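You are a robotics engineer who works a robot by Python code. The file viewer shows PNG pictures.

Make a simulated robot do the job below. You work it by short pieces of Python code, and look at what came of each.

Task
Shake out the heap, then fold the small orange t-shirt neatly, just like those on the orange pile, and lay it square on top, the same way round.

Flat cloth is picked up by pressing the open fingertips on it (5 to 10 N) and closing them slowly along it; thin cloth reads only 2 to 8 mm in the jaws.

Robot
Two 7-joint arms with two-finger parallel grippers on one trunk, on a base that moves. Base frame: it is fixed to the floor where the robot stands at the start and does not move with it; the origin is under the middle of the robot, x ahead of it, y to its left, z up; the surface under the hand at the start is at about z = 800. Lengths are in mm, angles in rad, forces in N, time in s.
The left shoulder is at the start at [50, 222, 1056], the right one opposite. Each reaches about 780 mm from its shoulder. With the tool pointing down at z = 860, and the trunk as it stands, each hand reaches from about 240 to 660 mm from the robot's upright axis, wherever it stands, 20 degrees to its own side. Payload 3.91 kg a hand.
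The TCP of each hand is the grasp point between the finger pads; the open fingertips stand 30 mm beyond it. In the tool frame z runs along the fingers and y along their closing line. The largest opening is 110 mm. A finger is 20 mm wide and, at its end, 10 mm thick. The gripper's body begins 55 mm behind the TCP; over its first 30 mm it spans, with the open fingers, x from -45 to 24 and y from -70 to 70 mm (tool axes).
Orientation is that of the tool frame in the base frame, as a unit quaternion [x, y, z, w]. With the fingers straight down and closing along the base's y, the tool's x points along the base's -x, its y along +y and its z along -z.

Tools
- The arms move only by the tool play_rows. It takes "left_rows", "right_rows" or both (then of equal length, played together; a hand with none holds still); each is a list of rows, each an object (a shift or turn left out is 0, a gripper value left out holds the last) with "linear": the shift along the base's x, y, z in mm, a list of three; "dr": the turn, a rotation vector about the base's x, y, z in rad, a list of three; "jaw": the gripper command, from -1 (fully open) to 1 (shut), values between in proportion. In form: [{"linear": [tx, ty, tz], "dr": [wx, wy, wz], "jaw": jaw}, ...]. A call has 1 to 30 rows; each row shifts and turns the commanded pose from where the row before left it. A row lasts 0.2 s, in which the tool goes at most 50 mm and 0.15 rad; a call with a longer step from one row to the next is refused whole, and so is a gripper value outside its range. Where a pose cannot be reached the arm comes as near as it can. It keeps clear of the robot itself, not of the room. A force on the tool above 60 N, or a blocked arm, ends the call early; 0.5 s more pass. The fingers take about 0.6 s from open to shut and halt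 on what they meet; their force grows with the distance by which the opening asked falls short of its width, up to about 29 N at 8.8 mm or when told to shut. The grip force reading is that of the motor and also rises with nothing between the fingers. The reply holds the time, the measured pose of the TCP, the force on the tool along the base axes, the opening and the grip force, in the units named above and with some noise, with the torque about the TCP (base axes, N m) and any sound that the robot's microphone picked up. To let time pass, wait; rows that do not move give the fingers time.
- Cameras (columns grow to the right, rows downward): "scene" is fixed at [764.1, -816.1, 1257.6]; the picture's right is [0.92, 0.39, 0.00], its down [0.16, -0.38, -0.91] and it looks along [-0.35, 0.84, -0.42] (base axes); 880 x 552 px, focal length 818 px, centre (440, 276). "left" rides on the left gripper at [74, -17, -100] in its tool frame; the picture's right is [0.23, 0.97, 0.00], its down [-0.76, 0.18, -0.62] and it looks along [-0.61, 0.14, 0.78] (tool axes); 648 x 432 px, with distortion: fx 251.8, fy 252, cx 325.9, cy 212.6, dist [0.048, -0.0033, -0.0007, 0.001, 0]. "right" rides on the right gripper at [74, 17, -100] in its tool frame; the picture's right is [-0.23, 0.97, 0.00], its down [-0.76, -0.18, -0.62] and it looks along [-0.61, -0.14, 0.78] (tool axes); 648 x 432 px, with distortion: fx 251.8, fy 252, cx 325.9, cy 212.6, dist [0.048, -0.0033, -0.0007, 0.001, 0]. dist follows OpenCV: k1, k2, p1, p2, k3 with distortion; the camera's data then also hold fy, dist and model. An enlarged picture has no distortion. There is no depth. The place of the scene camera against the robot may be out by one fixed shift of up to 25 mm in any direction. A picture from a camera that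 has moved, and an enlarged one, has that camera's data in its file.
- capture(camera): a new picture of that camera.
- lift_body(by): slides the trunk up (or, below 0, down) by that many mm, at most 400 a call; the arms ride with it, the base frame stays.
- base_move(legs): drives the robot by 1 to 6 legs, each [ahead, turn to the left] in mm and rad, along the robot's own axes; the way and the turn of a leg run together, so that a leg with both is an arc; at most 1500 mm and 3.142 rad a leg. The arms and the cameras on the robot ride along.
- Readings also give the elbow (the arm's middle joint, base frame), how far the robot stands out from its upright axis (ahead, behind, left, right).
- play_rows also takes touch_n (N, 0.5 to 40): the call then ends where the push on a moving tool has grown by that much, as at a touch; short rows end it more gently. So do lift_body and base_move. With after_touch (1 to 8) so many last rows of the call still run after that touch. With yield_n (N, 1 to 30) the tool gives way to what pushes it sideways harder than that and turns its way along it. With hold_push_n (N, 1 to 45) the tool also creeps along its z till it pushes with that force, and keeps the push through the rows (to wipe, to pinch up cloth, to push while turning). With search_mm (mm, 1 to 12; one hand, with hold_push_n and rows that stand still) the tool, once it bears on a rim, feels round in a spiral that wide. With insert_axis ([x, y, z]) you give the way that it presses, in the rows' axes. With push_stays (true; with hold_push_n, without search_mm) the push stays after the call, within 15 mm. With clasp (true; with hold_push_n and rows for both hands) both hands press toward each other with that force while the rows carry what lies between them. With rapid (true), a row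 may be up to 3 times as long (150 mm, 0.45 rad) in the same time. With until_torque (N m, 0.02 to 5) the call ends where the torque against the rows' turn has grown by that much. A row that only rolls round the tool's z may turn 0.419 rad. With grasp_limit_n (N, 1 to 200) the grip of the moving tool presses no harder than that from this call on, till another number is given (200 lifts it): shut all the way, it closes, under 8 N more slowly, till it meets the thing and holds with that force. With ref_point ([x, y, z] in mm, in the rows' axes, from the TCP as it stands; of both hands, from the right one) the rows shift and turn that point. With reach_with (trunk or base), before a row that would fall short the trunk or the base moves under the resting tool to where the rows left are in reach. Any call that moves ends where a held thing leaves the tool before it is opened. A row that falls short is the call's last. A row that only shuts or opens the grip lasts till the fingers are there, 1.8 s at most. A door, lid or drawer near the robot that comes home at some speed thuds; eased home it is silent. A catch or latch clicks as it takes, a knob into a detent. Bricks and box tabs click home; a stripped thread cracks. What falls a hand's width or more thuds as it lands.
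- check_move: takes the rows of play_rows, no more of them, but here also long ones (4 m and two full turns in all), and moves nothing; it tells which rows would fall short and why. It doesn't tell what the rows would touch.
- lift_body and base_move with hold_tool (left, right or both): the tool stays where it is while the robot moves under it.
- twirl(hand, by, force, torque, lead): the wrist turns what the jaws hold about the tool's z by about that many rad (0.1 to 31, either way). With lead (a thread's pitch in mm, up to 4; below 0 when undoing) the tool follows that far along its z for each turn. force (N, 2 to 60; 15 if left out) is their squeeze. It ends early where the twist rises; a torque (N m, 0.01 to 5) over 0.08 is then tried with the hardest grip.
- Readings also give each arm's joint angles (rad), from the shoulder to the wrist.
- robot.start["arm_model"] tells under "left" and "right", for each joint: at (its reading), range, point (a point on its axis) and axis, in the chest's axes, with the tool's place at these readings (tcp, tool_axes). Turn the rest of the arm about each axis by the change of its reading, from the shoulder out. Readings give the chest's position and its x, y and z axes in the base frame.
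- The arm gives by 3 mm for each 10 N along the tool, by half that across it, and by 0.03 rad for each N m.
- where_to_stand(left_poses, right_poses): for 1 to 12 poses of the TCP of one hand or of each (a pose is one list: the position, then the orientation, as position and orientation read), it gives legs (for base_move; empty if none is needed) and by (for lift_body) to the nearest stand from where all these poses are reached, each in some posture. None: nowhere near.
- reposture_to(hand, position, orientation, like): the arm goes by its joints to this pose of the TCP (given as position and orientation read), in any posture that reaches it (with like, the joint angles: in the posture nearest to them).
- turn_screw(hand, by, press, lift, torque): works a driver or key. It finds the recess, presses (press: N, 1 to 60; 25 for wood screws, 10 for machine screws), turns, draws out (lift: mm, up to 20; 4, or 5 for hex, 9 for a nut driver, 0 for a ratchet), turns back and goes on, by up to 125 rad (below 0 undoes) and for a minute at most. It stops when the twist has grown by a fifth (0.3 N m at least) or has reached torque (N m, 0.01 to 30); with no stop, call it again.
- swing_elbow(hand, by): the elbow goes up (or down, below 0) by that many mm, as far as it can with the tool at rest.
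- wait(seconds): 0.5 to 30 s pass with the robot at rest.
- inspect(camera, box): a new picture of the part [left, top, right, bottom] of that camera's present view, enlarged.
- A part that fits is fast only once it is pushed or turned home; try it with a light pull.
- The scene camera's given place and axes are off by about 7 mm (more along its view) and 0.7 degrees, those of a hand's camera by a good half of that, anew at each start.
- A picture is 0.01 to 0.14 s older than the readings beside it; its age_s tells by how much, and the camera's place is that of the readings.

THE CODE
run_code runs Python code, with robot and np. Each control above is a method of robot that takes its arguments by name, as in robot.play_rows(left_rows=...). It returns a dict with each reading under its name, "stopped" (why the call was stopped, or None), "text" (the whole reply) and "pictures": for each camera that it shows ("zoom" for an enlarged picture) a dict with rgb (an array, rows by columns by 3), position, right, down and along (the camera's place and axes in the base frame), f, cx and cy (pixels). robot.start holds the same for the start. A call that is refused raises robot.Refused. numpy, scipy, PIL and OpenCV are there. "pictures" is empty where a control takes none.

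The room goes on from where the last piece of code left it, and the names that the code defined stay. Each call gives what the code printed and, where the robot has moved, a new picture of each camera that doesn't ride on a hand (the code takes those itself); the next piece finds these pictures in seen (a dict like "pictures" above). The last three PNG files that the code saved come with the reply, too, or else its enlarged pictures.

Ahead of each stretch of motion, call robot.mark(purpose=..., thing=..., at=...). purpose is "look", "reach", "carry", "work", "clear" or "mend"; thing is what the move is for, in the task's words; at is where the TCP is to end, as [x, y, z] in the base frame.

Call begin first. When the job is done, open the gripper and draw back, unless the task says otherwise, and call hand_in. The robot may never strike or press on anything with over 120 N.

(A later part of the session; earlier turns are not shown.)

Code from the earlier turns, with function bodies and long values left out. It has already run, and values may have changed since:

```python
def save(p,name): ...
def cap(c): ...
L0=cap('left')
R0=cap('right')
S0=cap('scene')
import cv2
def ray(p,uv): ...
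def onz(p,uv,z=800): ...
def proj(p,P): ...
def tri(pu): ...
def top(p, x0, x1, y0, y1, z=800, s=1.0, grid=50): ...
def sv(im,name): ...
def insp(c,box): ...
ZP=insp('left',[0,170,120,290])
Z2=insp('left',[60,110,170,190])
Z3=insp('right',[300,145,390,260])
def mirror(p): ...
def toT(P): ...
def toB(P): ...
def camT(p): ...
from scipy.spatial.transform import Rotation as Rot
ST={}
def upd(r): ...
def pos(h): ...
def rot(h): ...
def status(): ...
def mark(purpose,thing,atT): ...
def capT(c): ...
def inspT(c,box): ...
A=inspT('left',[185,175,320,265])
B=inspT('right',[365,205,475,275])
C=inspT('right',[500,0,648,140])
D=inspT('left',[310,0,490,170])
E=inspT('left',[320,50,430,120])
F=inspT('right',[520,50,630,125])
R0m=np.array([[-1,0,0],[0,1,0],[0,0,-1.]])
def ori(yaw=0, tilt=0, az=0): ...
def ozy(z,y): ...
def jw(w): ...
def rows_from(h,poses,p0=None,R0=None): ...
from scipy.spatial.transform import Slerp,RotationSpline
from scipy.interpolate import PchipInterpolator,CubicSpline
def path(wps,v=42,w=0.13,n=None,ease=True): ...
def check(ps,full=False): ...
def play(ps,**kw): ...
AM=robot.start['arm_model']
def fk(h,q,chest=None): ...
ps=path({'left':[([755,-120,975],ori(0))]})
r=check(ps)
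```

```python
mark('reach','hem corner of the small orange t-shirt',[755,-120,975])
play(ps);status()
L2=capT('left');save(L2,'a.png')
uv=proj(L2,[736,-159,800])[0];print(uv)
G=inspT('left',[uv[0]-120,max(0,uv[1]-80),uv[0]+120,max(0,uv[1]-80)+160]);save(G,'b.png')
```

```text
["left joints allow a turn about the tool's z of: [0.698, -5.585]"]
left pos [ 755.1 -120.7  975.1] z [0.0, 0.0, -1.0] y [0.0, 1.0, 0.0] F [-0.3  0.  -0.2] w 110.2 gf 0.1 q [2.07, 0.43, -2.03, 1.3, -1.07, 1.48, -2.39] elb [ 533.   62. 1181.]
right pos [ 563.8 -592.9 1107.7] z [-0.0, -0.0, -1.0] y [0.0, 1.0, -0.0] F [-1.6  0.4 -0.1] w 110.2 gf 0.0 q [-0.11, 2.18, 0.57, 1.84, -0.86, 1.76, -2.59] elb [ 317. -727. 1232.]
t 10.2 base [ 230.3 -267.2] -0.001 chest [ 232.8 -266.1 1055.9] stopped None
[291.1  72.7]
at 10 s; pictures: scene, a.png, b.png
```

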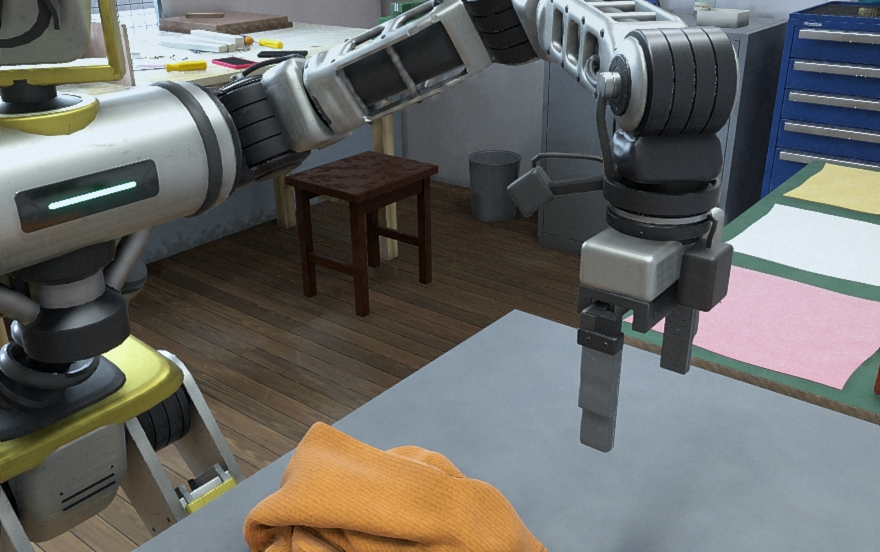

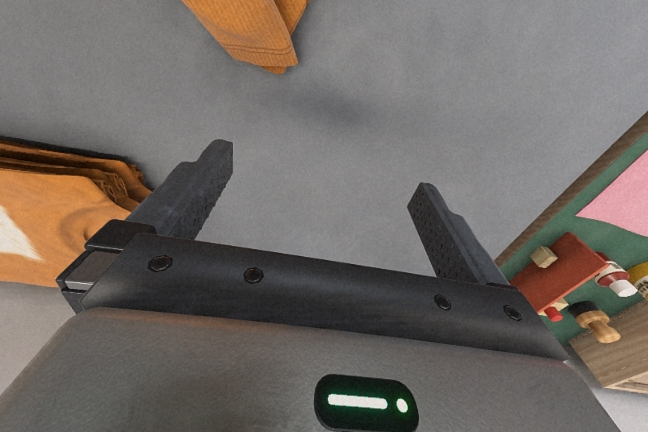

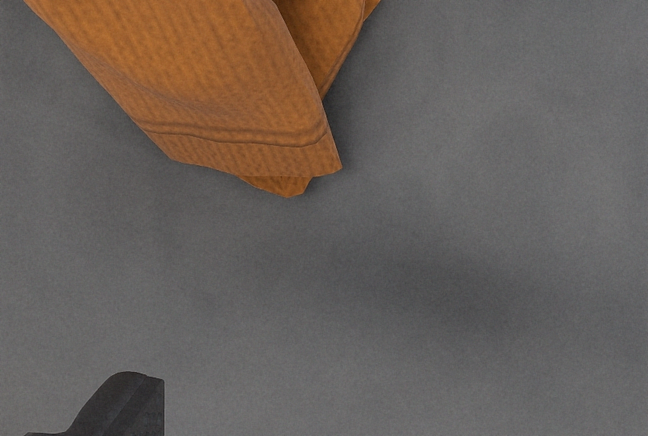

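```python
print(tri([(G,(342,168)),(camT(Z2),(503,405)),(camT(Z3),(354,369))]))
print(tri([(G,(342,168)),(D,(340,398))]))
print('under tip',tri([(G,(295,195)),(D,(303,407))]))
print('hem right',tri([(G,(170,158)),(D,(247,395))]))
H=inspT('left',[200,0,330,87]);save(H,'a.png')
P2=inspT('left',[0,125,170,295]);save(P2,'b.png')
sv(top(L2,800,1150,-600,-250,z=852,s=2),'c.png')
```

```text
(array([ 726.9, -156.3,  808.4]), [3.6, 1.4, 4.9])
(array([ 726.5, -153.7,  806.9]), [1.2, 1.2])
under tip (array([ 742.4, -170.4,  794.1]), [2.6, 2.6])
hem right (array([ 740. , -213.5,  799.2]), [2.8, 2.8])
at 10 s; pictures: a.png, b.png, c.png
```

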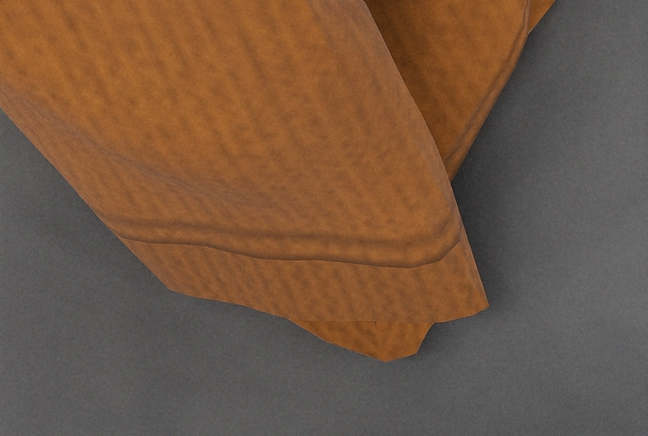

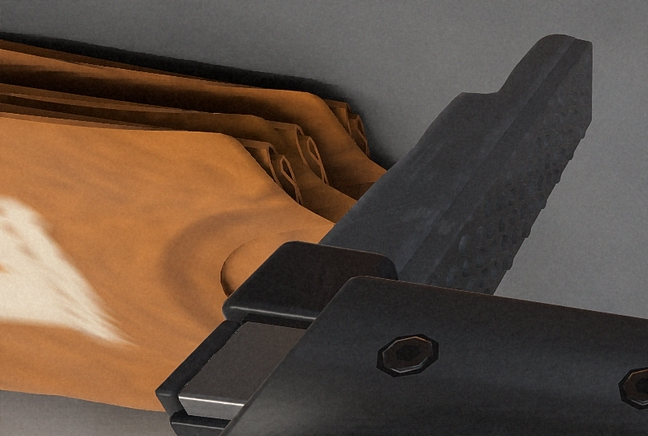

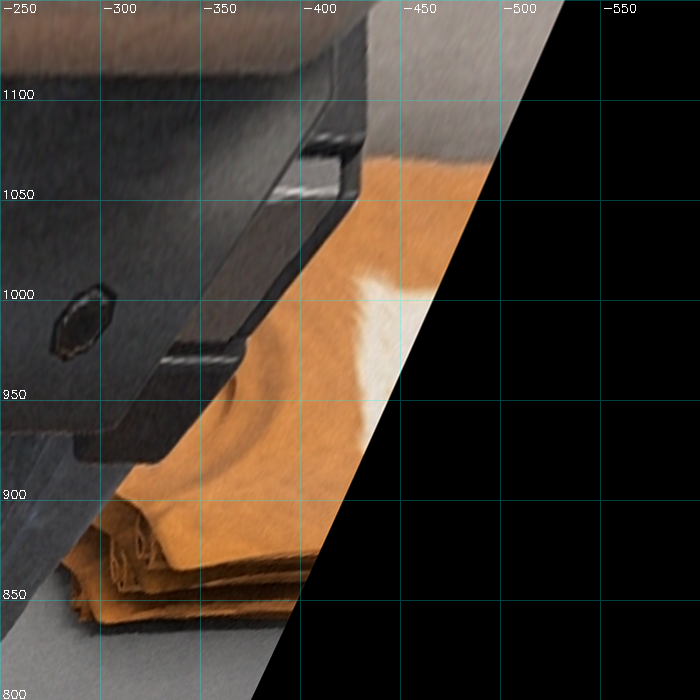

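```python
def epi(pa,uvs,pb,z0=780,z1=900,name='a.png',step=10,scale=1.5):
    im=cv2.resize(np.asarray(pb['rgb']).astype(np.uint8),None,fx=scale,fy=scale,interpolation=cv2.INTER_CUBIC)
    cols=[(255,0,0),(0,255,0),(0,128,255),(255,255,0),(255,0,255),(0,255,255),(255,255,255)]
    for k,uv in enumerate(uvs):
        for z in range(z0,z1+1,step):
            q=proj(pb,onz(pa,uv,z))[0]*scale
            cv2.circle(im,(int(q[0]),int(q[1])),2,cols[k%7],-1)
            if z%20==0: cv2.putText(im,str(z),(int(q[0])+3,int(q[1])-3),cv2.FONT_HERSHEY_SIMPLEX,.35,cols[k%7],1)
    sv(im,name)
epi(H,[(488,308),(462,240),(445,165),(400,75),(365,0),(390,360),(525,30)],camT(Z2))
epi(H,[(488,308),(462,240),(445,165),(400,75),(365,0),(390,360),(525,30)],C,name='b.png')
for uv in [(488,308),(462,240),(445,165),(400,75),(365,0),(390,360),(525,30),(170,290)]: print(uv,onz(H,uv,810))
```

```text
(488, 308) [[ 725.2 -153.   810. ]]
(462, 240) [[ 715.9 -159.2  810. ]]
(445, 165) [[ 705.8 -163.6  810. ]]
(400, 75) [[ 695.4 -172.5  810. ]]
(365, 0) [[ 687.1 -179.1  810. ]]
(390, 360) [[ 737.7 -169.3  810. ]]
(525, 30) [[ 685.  -153.5  810. ]]
(170, 290) [[ 735.4 -209.1  810. ]]
at 10 s; pictures: a.png, b.png
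```

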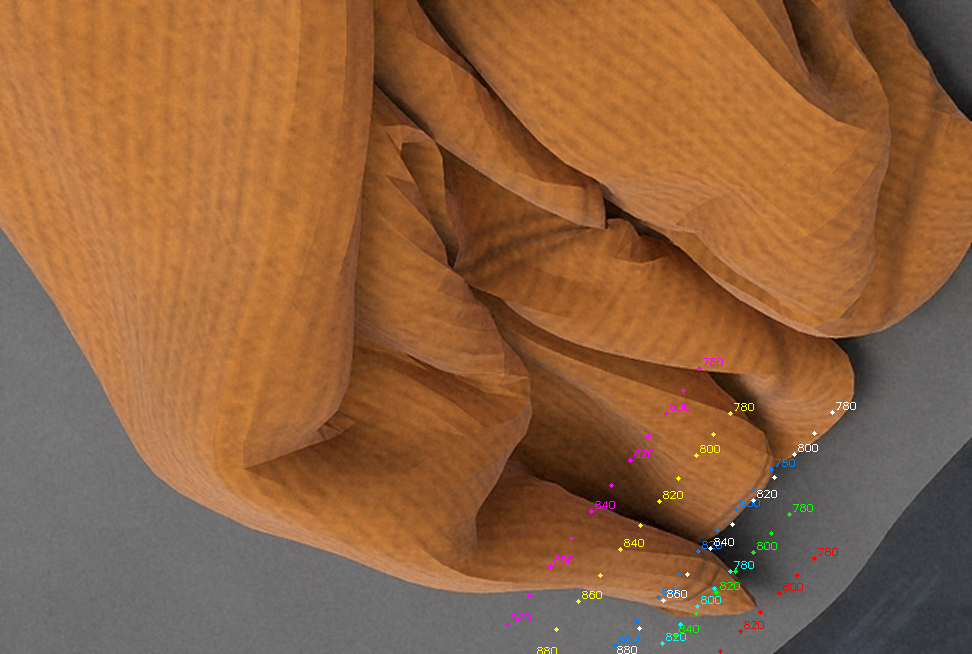

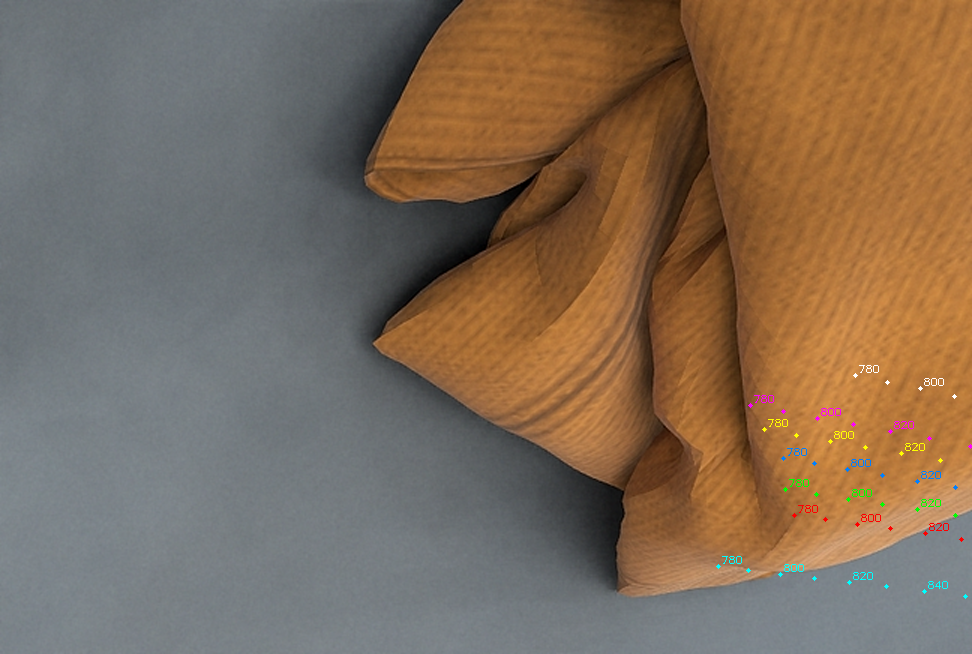

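```python
Rg=ori(90,68,-90)
print(np.round(Rg,2))
Pg=np.array([717,-160,828.])
Ppre=Pg-60*Rg[:,2]
ps=path({'left':[([735,-85,920],ori(55,42,-90),jw(60)),(Ppre,Rg,jw(44))]})
r=check(ps)
if r['every row is in reach']:
    mark('reach','hem corner of the small orange t-shirt',Pg)
    play(ps);status()
    L3=capT('left');save(L3,'a.png')
    uv=proj(L3,[717,-170,820])[0];print(uv)
    G=inspT('left',[uv[0]-120,max(0,uv[1]-80),uv[0]+120,max(0,uv[1]-80)+160]);save(G,'b.png')
```

```text
[[-0.  -1.   0. ]
 [-0.4  0.  -0.9]
 [ 0.9 -0.  -0.4]]
check 16 rows: every row is in reach
at 10 s; pictures: scene
```

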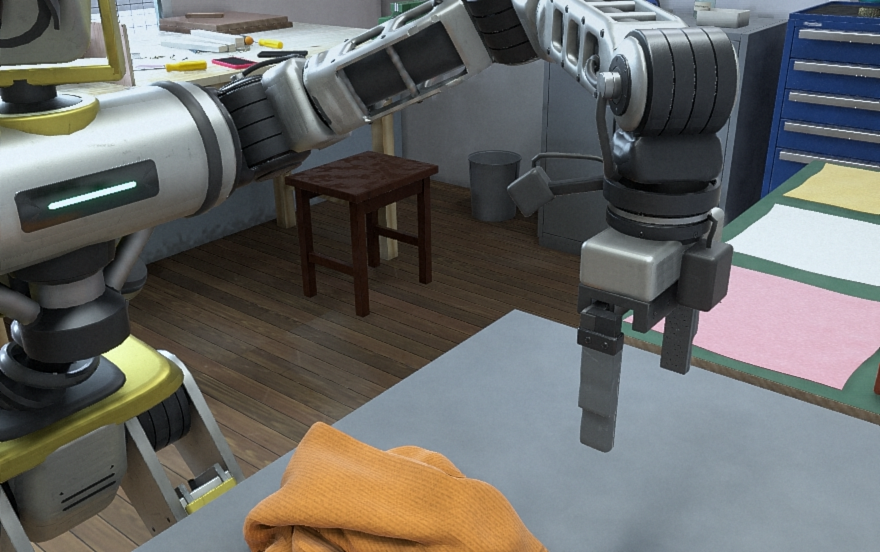

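```python
def ok(r): return r['text'].strip().startswith('every row is in reach')
mark('reach','hem corner of the small orange t-shirt',Pg)
play(ps);status()
L3=capT('left');save(L3,'a.png')
uv=proj(L3,[717,-170,820])[0];print(uv)
G=inspT('left',[uv[0]-120,max(0,uv[1]-80),uv[0]+120,max(0,uv[1]-80)+160]);save(G,'b.png')
```

```text
["left joints allow a turn about the tool's z of: [1.396, -5.061]"]
left pos [ 717.2 -103.6  850.8] z [0.0, -0.93, -0.37] y [-1.0, -0.0, -0.0] F [ 1.  -1.9  1.9] w 43.6 gf 0.1 q [1.52, 0.93, -1.94, 1.43, -0.17, 0.97, -1.82] elb [ 477.  183. 1037.]
right pos [ 563.8 -593.  1107.8] z [-0.0, -0.0, -1.0] y [0.0, 1.0, -0.0] F [-1.5  0.3  0.3] w 110.2 gf 0.0 q [-0.11, 2.18, 0.57, 1.84, -0.86, 1.76, -2.59] elb [ 317. -726. 1232.]
t 13.9 base [ 230.3 -267.2] -0.001 chest [ 232.8 -266.1 1055.1] stopped None
[324.7 149.1]
at 14 s; pictures: scene, a.png, b.png
```

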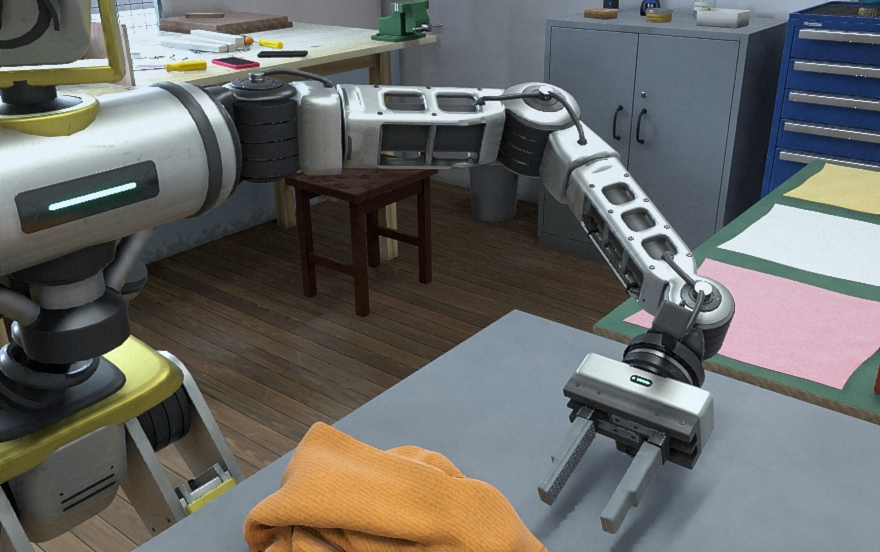

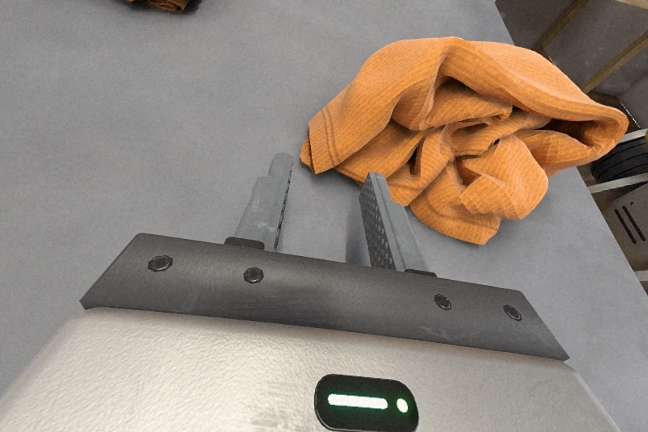

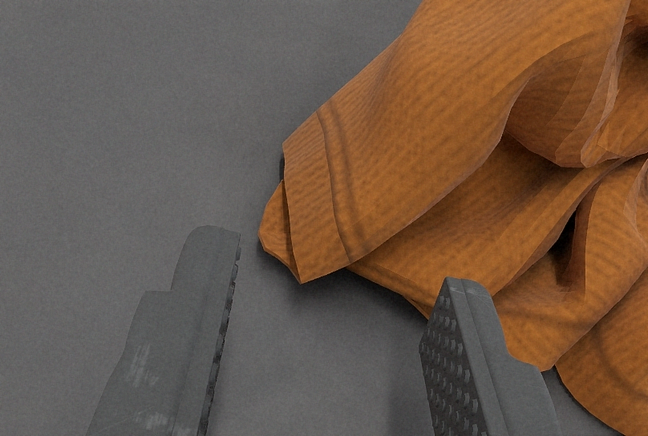

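```python
print('corner',tri([(G,(301,283)),(H,(488,308))]))
print('stitch',tri([(G,(356,258)),(H,(462,236))]))
print('under',tri([(G,(259,235)),(H,(390,360))]))
print('hem right',tri([(G,(284,145)),(H,(170,290))]))
epi(H,[(488,308),(462,240),(445,165),(400,75),(365,0),(500,100),(525,30)],G,z0=780,z1=860)
```

```text
corner (array([ 722.7, -152.1,  813.4]), [2.1, 2.1])
stitch (array([ 711. , -157.1,  822.4]), [3.0, 3.0])
under (array([ 735.7, -168.8,  809.5]), [2.1, 2.1])
hem right (array([ 733.5, -209.1,  807.3]), [2.5, 2.5])
at 14 s; pictures: a.png
```

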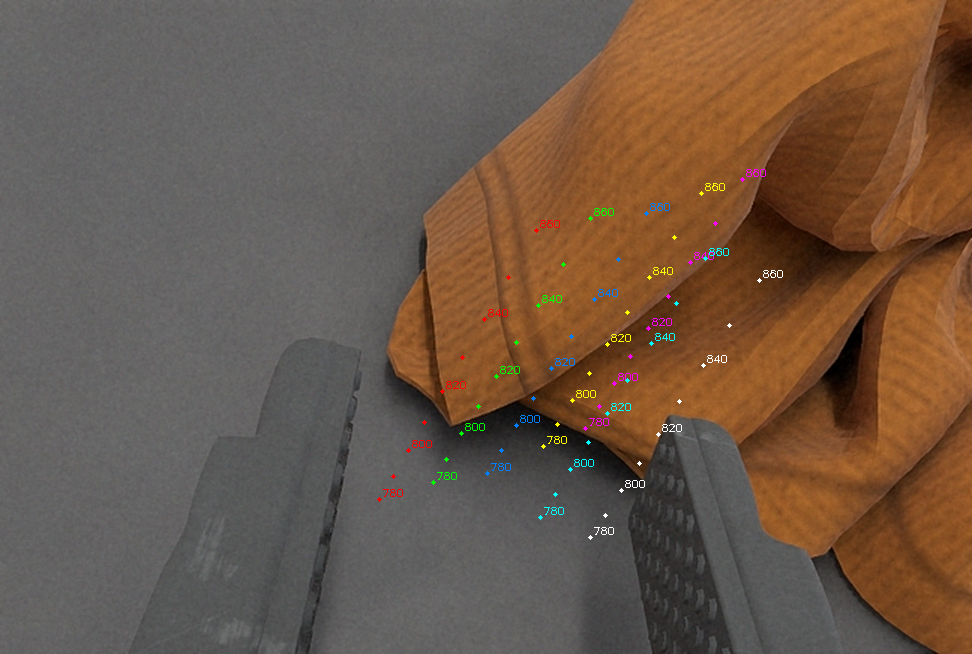

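```python
def toolpts(h,pts): return pos(h)+np.array(pts,float)@rot(h).T
def draw(p,P,scale=1.0,col=(255,0,0),im=None):
    if im is None: im=cv2.resize(np.asarray(p['rgb']).astype(np.uint8),None,fx=scale,fy=scale,interpolation=cv2.INTER_CUBIC)
    for q in proj(p,P)*scale: cv2.circle(im,(int(round(q[0])),int(round(q[1]))),2,col,-1)
    return im
def fingerpts(h):
    w=ST[h+'_grip_width']/2
    return toolpts(h,[(sx*10,sy*w,z) for sx in (1,-1) for sy in (1,-1) for z in (30,15,0,-15)]+[(10,sy*(w+10),30) for sy in (1,-1)])
G2=inspT('left',[240,130,420,250]);sv(draw(G2,fingerpts('left'),1.5),'a.png')
G3=inspT('right',[170,110,500,330]);sv(draw(G3,fingerpts('right'),1.5),'b.png')
S3=inspT('scene',[500,340,740,552]);sv(draw(S3,fingerpts('left'),1.2),'c.png')
```

```text
at 14 s; pictures: a.png, b.png, c.png
```

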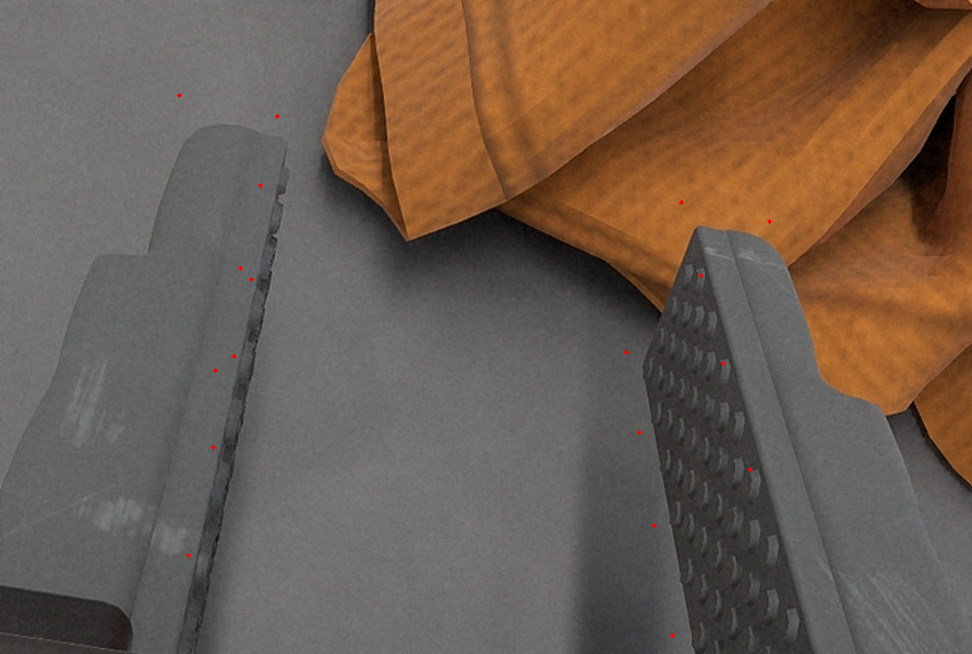

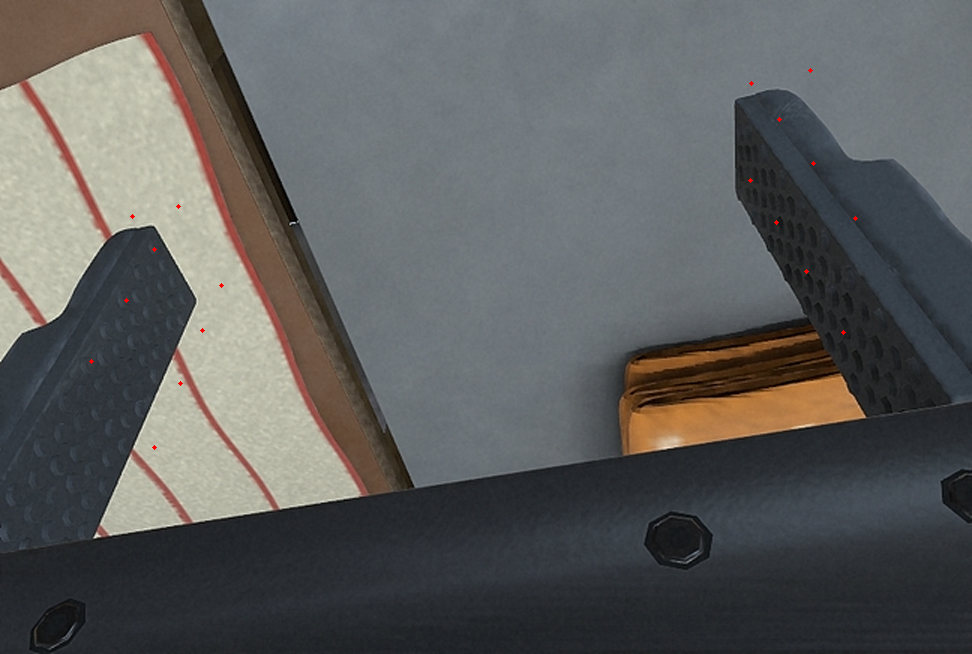

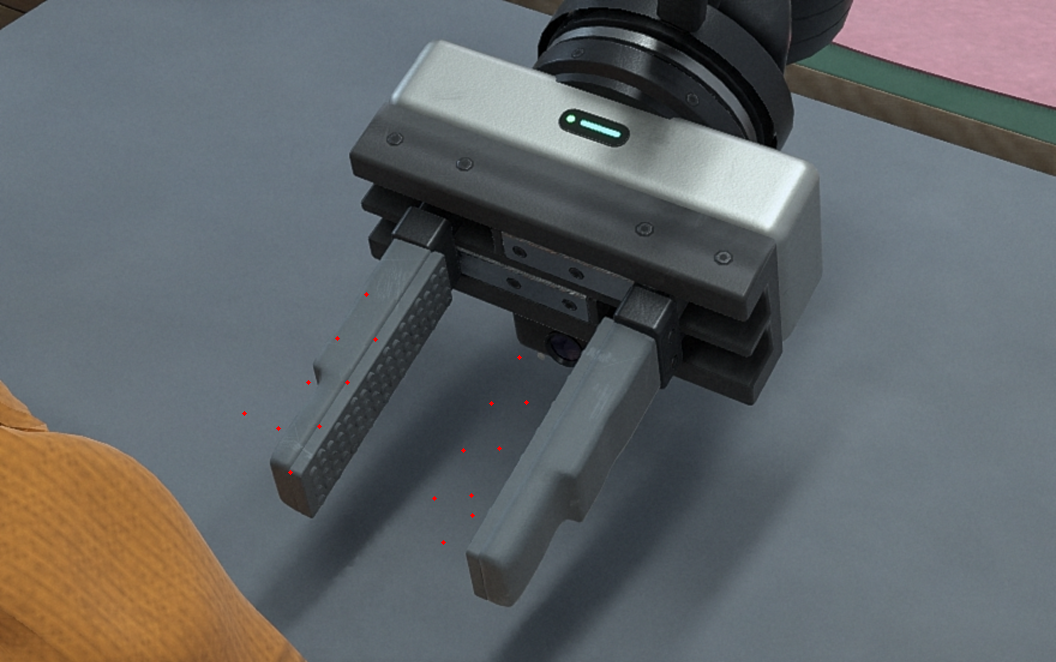

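```python
from scipy.optimize import least_squares
CAL={c:np.zeros(6) for c in ('left','right','scene')}
def corr(p,x):
    q=dict(p);Rc=np.c_[p['right'],p['down'],p['along']]
    U,_,Vt=np.linalg.svd(Rc);Rc=U@Vt
    q['position']=np.array(p['position'])+Rc@x[:3];Rn=Rc@Rot.from_rotvec(x[3:]).as_matrix()
    q['right'],q['down'],q['along']=Rn.T;return q
wl=ST['left_grip_width']/2;wr=55.1
known=[]
for tp,uv in [((10,-wl,30),(287,140)),((10,wl,30),(697,228)),((-10,wl,30),(643,370))]: known.append(('left',G2,toolpts('left',[tp])[0],np.array(uv)/1.5,3))
for tp,uv in [((10,wr,30),(735,100)),((-10,wr,30),(736,195)),((10,-wr,30),(153,227)),((-10,-wr,30),(196,300))]: known.append(('right',G3,toolpts('right',[tp])[0],np.array(uv)/1.5,1.5))
for tp,uv in [((10,wl,30),(302,478)),((-10,wl,30),(313,517)),((10,-wl,30),(467,553)),((-10,-wl,30),(475,597))]: known.append(('scene',S3,toolpts('left',[tp])[0],np.array(uv)/1.2,3))
# left fingers at full opening, in picture P2 (tool pose from the told camera pose)
def tool_from_cam(p,c):
    sg=1 if c=='left' else -1
    Rc=np.c_[p['right'],p['down'],p['along']]
    Ct=rot(c).T@np.c_[G2['right'],G2['down'],G2['along']] if c=='left' else rot(c).T@np.c_[G3['right'],G3['down'],G3['along']]
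    off=rot(c).T@((G2 if c=='left' else G3)['position']-pos(c))
    R=Rc@Ct.T;return p['position']-R@off,R
t_,R_=tool_from_cam(P2,'left')
for tp,uv in [((10,-55.1,30),(592,41)),((-10,-55.1,30),(592,120))]: known.append(('left',P2,t_+R_@np.array(tp),np.array(uv,float),2))
tZ2,tZ3,tZP,tL0,tR0,tS0=[camT(p) for p in (Z2,Z3,ZP,L0,R0,S0)]
shared=[
 [('scene',tS0,(515.5,309),.8),('left',tL0,(388,143),.8),('right',tR0,(607,109),.8)],
 [('left',G,(301,283),2),('left',H,(488,308),3),('left',tZ2,(503,405),4),('right',tZ3,(354,369),3),('left',D,(340,398),3)],
 [('left',G,(356,258),3),('left',H,(462,236),5)],
 [('left',G,(284,145),3),('left',H,(170,290),5),('left',D,(247,395),5)],
 [('left',E,(61,160),3),('right',F,(83,143),3),('right',tZ3,(63,231),4)],
 [('left',E,(170,332),5),('right',F,(255,249),5)],
 [('left',A,(556,268),3),('left',tZP,(168,232),3)],
 [('left',A,(576,212),3),('left',tZP,(243,190),3)],
 [('left',A,(508,186),6),('left',tZP,(95,167),6),('left',P2,(228,135),6)],
 [('left',A,(404,340),10),('left',tZP,(50,253),10),('left',P2,(221,272),10)],
]
def fit():
    X0=[tri([(p,uv) for c,p,uv,s in L])[0] for L in shared]
    names=['left','right','scene']
    def res(v):
        C={c:v[6*i:6*i+6]*np.array([1,1,1,.001,.001,.001]) for i,c in enumerate(names)};r=[]
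        for c,p,P,uv,s in known: r+=list((proj(corr(p,C[c]),P)[0]-uv)/s)
        for k,L in enumerate(shared):
            for c,p,uv,s in L: r+=list((proj(corr(p,C[c]),v[18+3*k:21+3*k])[0]-uv)/s)
        r+=list(v[:12]/np.array([2.5,2.5,3,5,5,5]*2))+list(v[12:18]/np.array([10,10,12,8,8,8]))
        return np.array(r)
    s=least_squares(res,np.r_[np.zeros(18),np.ravel(X0)],loss='soft_l1')
    for i,c in enumerate(names): CAL[c]=s.x[6*i:6*i+6]*np.array([1,1,1,.001,.001,.001]);print(c,s.x[6*i:6*i+6])
    print(s.x[18:].reshape(-1,3));print('rms',np.sqrt(np.mean(s.fun**2)),np.abs(s.fun).max())
fit()
def capC(c):
    raw=capT(c);q=corr(raw,CAL[c]);q['raw']=raw;return q
def inspC(c,box):
    W,Hh=(880,552) if c=='scene' else (648,432)
    b=np.array(box,float);b[[0,2]]-=min(0,b[0]);b[[1,3]]-=min(0,b[1]);b[[0,2]]-=max(0,b[2]-W);b[[1,3]]-=max(0,b[3]-Hh)
    raw=inspT(c,np.clip(b,0,[W,Hh,W,Hh]));q=corr(raw,CAL[c]);q['raw']=raw;return q
epi(corr(H,CAL['left']),[(488,308),(462,240),(445,165),(400,75),(365,0),(500,100),(525,30)],corr(G,CAL['left']),z0=780,z1=860)
for uv in [(488,308),(462,240),(445,165),(400,75),(365,0),(500,100)]: print(uv,onz(corr(H,CAL['left']),uv,820))
```

```text
left [-2.  -1.7 -1.2  2.7  1.6 -0.5]
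right [ 3.  -3.5  2.7  1.3  4.8  3.1]
scene [  3.6  -6.8  20.3  -1.1 -12.6  -4. ]
[[ 444.4  201.3  790.7]
 [ 722.6 -155.6  810.6]
 [ 710.9 -160.2  820.5]
 [ 733.8 -212.4  806. ]
 [ 630.7 -316.3  802.4]
 [ 660.3 -280.2  817.7]
 [ 903.8 -311.9  850.3]
 [ 907.3 -305.6  808.3]
 [ 862.  -337.3  853.4]
 [ 953.6 -370.5  850.7]]
rms 0.6873736839138329 1.9713908353273268
(488, 308) [[ 721.3 -154.6  820. ]]
(462, 240) [[ 712.4 -160.6  820. ]]
(445, 165) [[ 702.6 -164.8  820. ]]
(400, 75) [[ 692.6 -173.5  820. ]]
(365, 0) [[ 684.7 -179.8  820. ]]
(500, 100) [[ 692.1 -157.5  820. ]]
at 14 s; pictures: a.png
```

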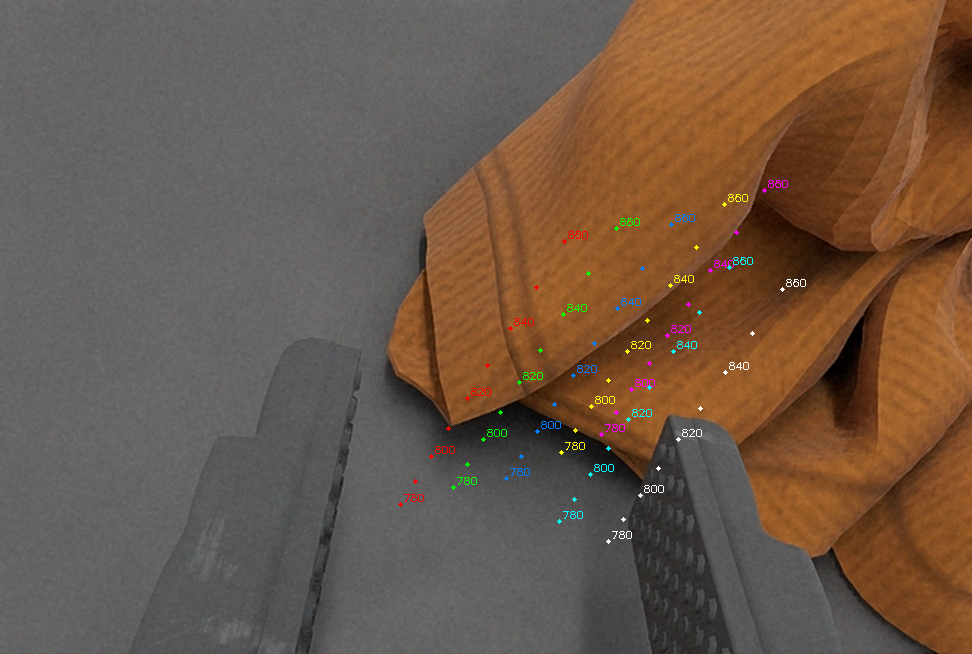

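```python
Rg=ozy([0,-0.927,-0.375],[-np.cos(.26),0,-np.sin(.26)])
Pg=np.array([709,-162,834.])
mark('reach','hem corner of the small orange t-shirt',Pg)
ps=path({'left':[(Pg-35*Rg[:,2],Rg),(Pg,Rg)]},v=20)
ps['left']+=[(Pg,Rg,jw(25)),(Pg,Rg,jw(10)),(Pg,Rg,1),(Pg,Rg,1)]
play(ps);status()
G4=inspC('left',[220,90,460,250]);save(G4,'a.png')
```

```text
["left joints allow a turn about the tool's z of: [1.396, -5.411]"]
left pos [ 709.  -162.1  834.3] z [-0.0, -0.93, -0.37] y [-0.97, 0.09, -0.23] F [ 1.4 -2.5  2.3] w 3.2 gf 13.2 q [1.43, 0.85, -1.86, 1.5, -0.24, 0.82, -2.02] elb [ 492.  166. 1019.]
right pos [ 563.8 -592.9 1107.8] z [-0.0, -0.0, -1.0] y [0.0, 1.0, -0.0] F [-1.6  0.3  0.2] w 110.2 gf 0.1 q [-0.11, 2.18, 0.57, 1.84, -0.86, 1.76, -2.59] elb [ 317. -726. 1232.]
t 21.3 base [ 230.3 -267.2] -0.001 chest [ 232.8 -266.  1055.1] stopped None
at 21 s; pictures: scene, a.png
```

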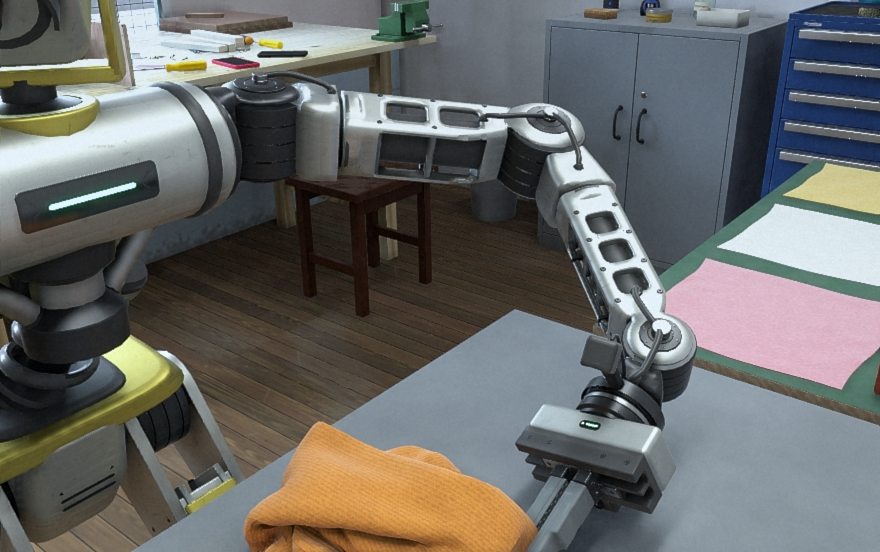

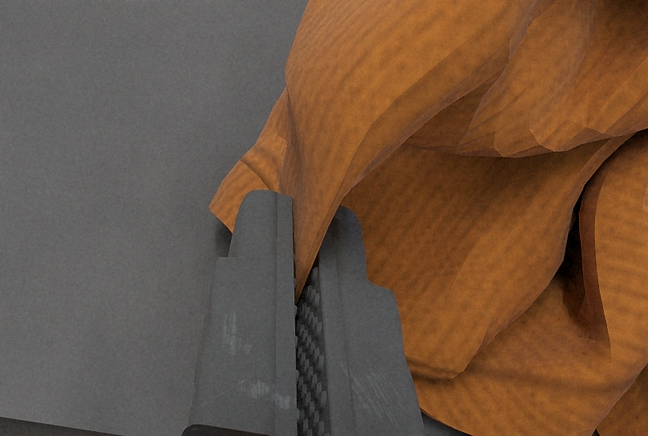

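```python
mark('work','shake out the heap (small orange t-shirt)',[690,-190,1480])
r=upd(robot.lift_body(by=175));status()
Rc=rot('left')
def roll(R,deg): return R@Rot.from_euler('z',deg,degrees=True).as_matrix()
Rend=ozy([0.6,-0.8,0.0],[0.8,0.6,0]);print(np.round(Rend,2))
Rmid=ozy([0.3,-0.94,-0.18],[0,0,1]);print(np.round(Rmid,2))
ps=path({'left':[([700,-180,1240],Rmid),([690,-190,1480],Rend)]})
r=check(ps)
```

```text
left pos [ 709.  -162.4 1007.9] z [-0.0, -0.93, -0.38] y [-0.97, 0.09, -0.23] F [ 1.1 -2.9  1.1] w 3.2 gf 13.5 q [1.43, 0.85, -1.88, 1.5, -0.22, 0.81, -2.03] elb [ 493.  166. 1196.]
right pos [ 564.1 -593.2 1282. ] z [-0.0, -0.0, -1.0] y [0.0, 1.0, -0.0] F [-0.9 -0.6  0. ] w 110.2 gf 0.0 q [-0.11, 2.18, 0.57, 1.84, -0.86, 1.76, -2.59] elb [ 317. -727. 1407.]
t 24.1 base [ 230.3 -267.2] -0.001 chest [ 232.9 -266.  1231.2] stopped None
[[ 0.   0.8  0.6]
 [ 0.   0.6 -0.8]
 [-1.   0.   0. ]]
[[ 0.9  0.1  0.3]
 [ 0.3 -0.2 -0.9]
 [ 0.   1.  -0.2]]
check 29 rows: every row is in reach
at 24 s; pictures: scene
```

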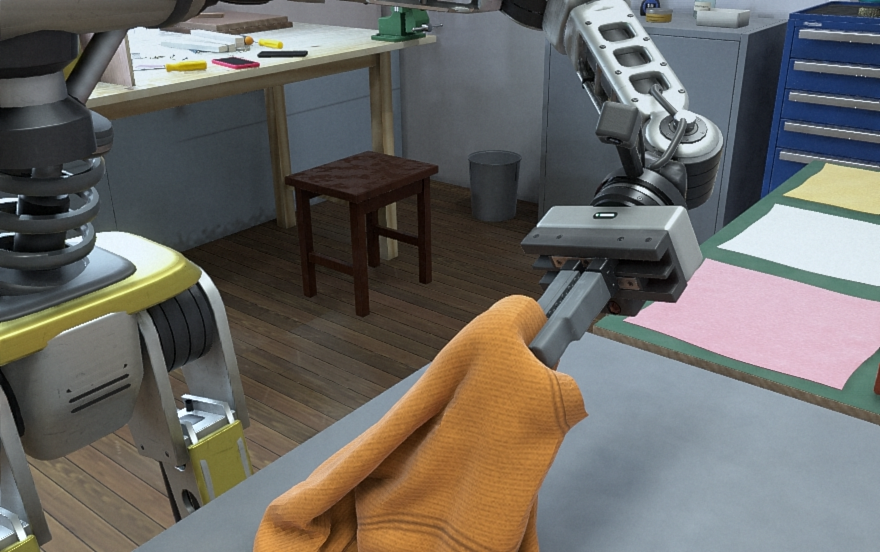

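```python
S4=inspC('scene',[240,270,660,552]);save(S4,'a.png')
R4=capC('right');save(R4,'b.png')
L4=capC('left');save(L4,'c.png')
```

```text
at 24 s; pictures: a.png, b.png, c.png
```

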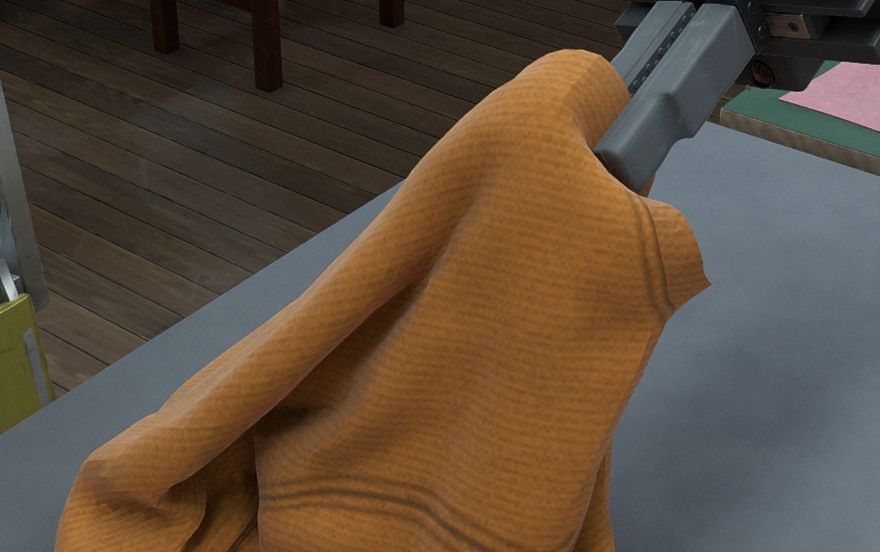

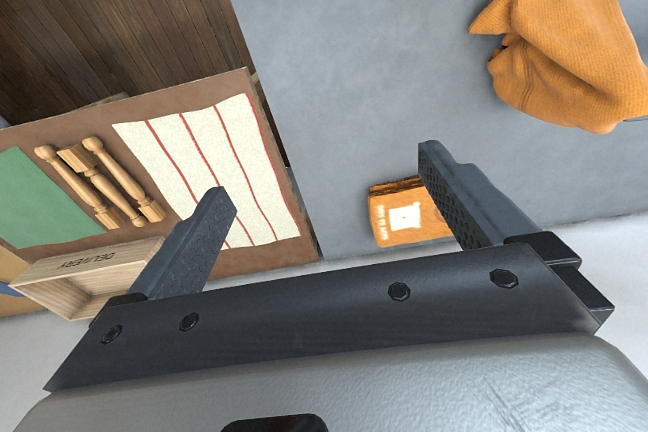

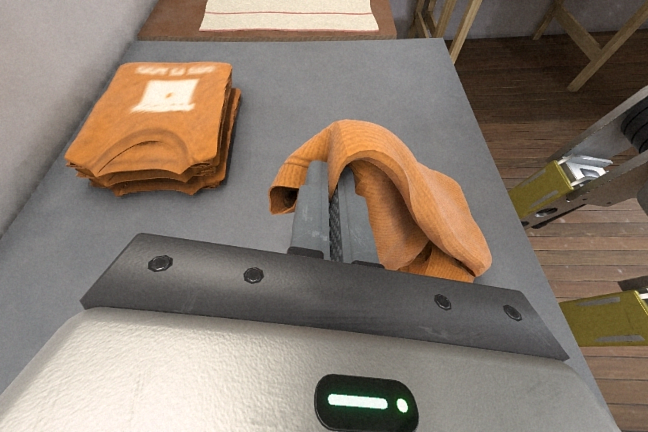

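```python
P3=inspC('left',[45,50,265,200]);save(P3,'a.png')
P4=inspC('left',[55,130,245,205]);save(P4,'b.png')
P5=inspC('right',[355,165,475,255]);save(P5,'c.png')
```

```text
at 24 s; pictures: a.png, b.png, c.png
```

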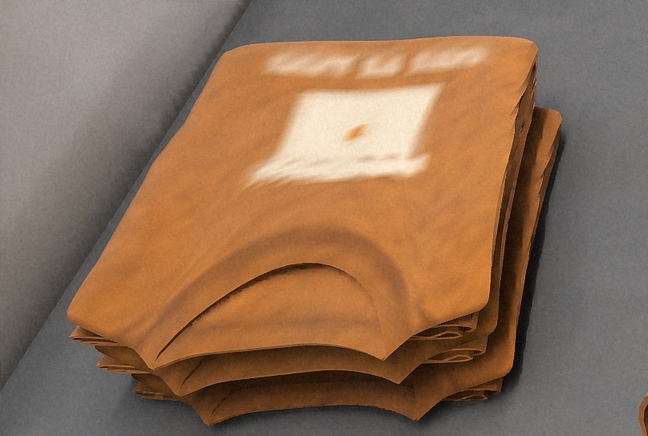

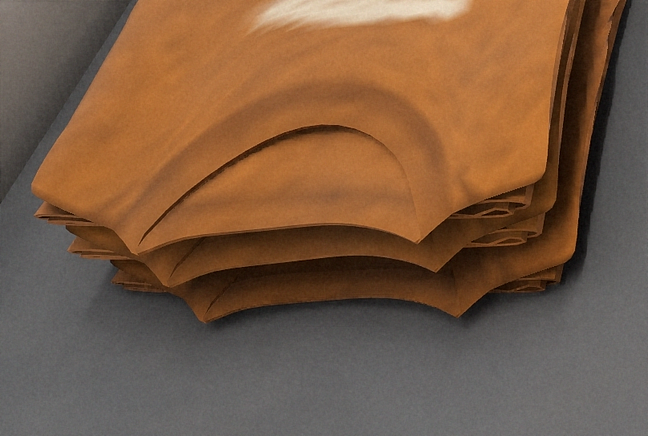

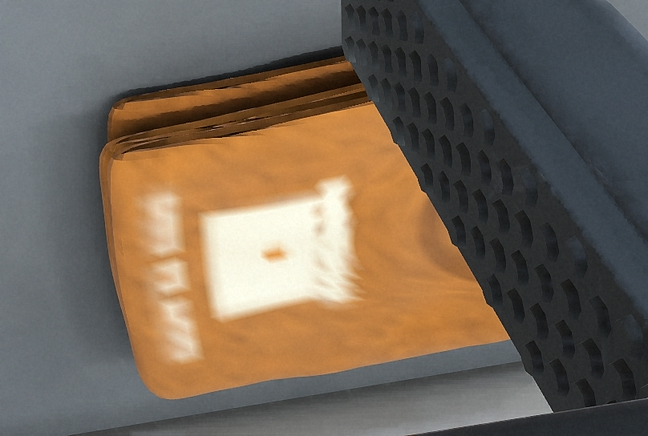

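```python
sv(top(P3,820,1120,-600,-270,z=852,s=2.5),'a.png');sv(top(P5,820,1120,-600,-270,z=852,s=2.5),'b.png')
```

```text
at 24 s; pictures: a.png, b.png
```

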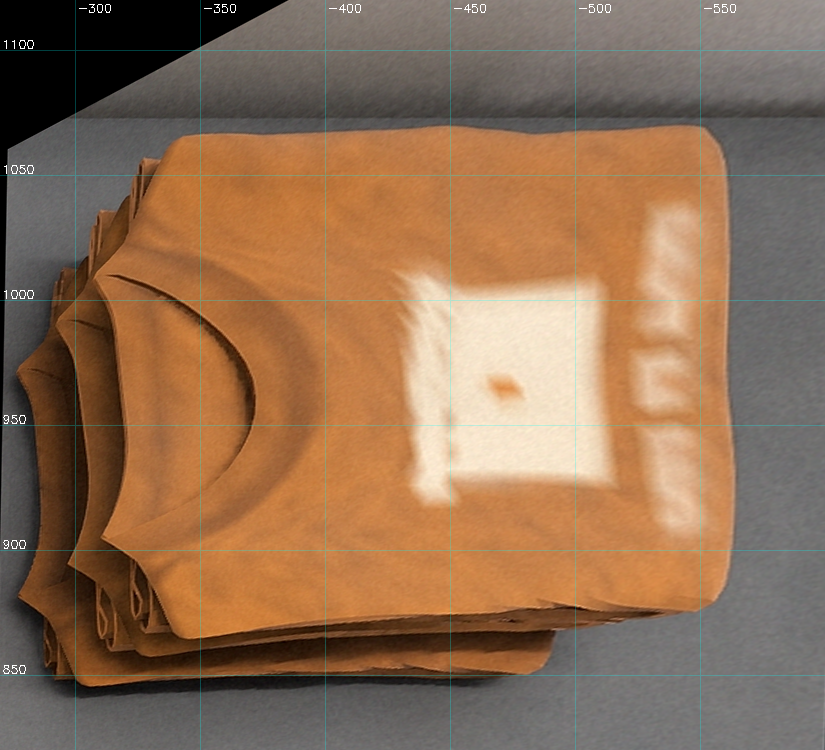

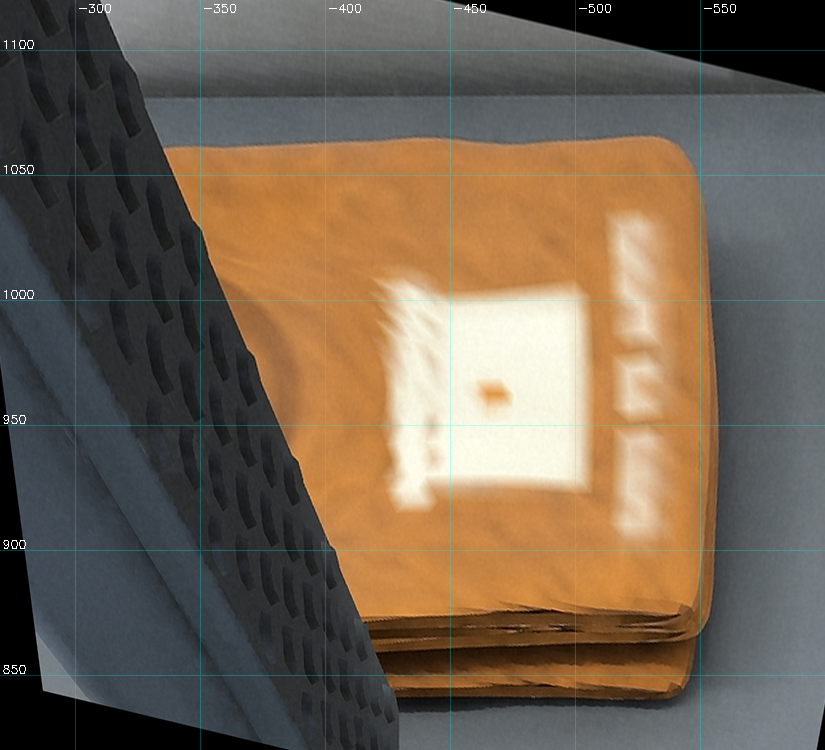

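```python
Rend=ozy([0.26,-0.966,0.0],[0.966,0.26,0])
Rmid=ozy([0.13,-0.97,-0.18],[0,0,1])
ps=path({'left':[([690,-195,1190],Rmid),([670,-220,1380],Rend)]},w=0.146)
r=check(ps)
if ok(r):
    mark('work','shake out the heap (small orange t-shirt)',[670,-220,1380])
    play(ps);status()
    R5=capC('right');save(R5,'b.png')
```

```text
check 25 rows: every row is in reach
["left joints allow a turn about the tool's z of: [5.934, -1.745]"]
left pos [ 669.9 -219.8 1380.7] z [0.26, -0.97, 0.0] y [0.97, 0.26, -0.0] F [ 1.5 -3.2  1. ] w 3.2 gf 12.5 q [2.51, 0.85, -2.24, 1.92, 0.73, 0.47, 1.4] elb [ 418.  168. 1391.]
right pos [ 563.9 -593.3 1282.9] z [-0.0, -0.0, -1.0] y [0.0, 1.0, -0.0] F [-0.5 -0.3 -0.2] w 110.2 gf 0.0 q [-0.11, 2.18, 0.57, 1.84, -0.86, 1.76, -2.59] elb [ 317. -726. 1407.]
t 29.9 base [ 230.3 -267.2] -0.001 chest [ 232.7 -266.1 1230.1] stopped None
at 31 s; pictures: scene, b.png
```

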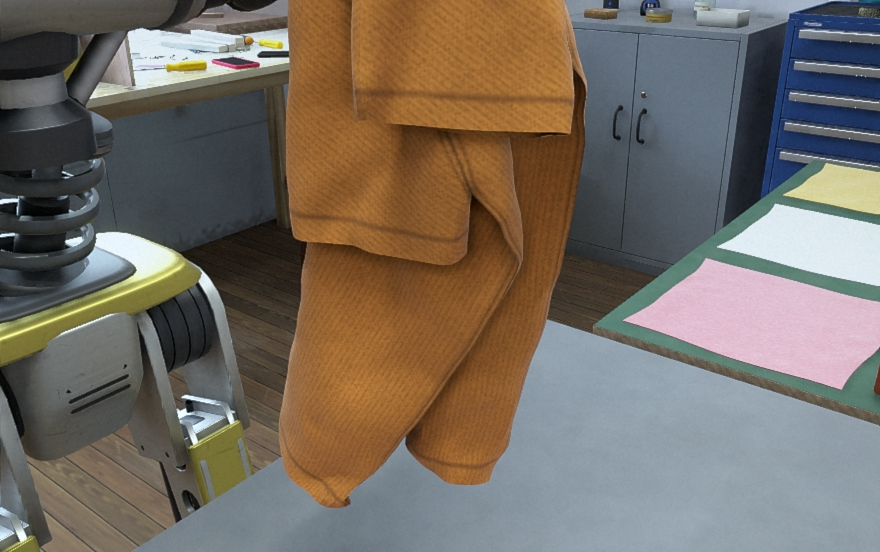

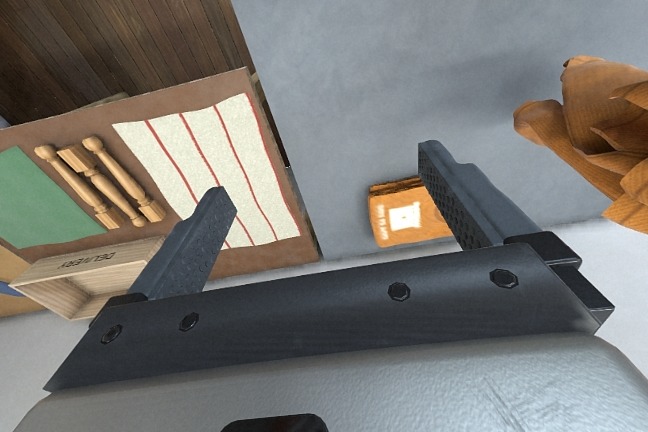

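```python
S5=inspC('scene',[220,0,660,280]);save(S5,'a.png')
S6=inspC('scene',[220,250,660,530]);save(S6,'b.png')
L5=capC('left');save(L5,'c.png')
```

```text
at 35 s; pictures: a.png, b.png, c.png
```

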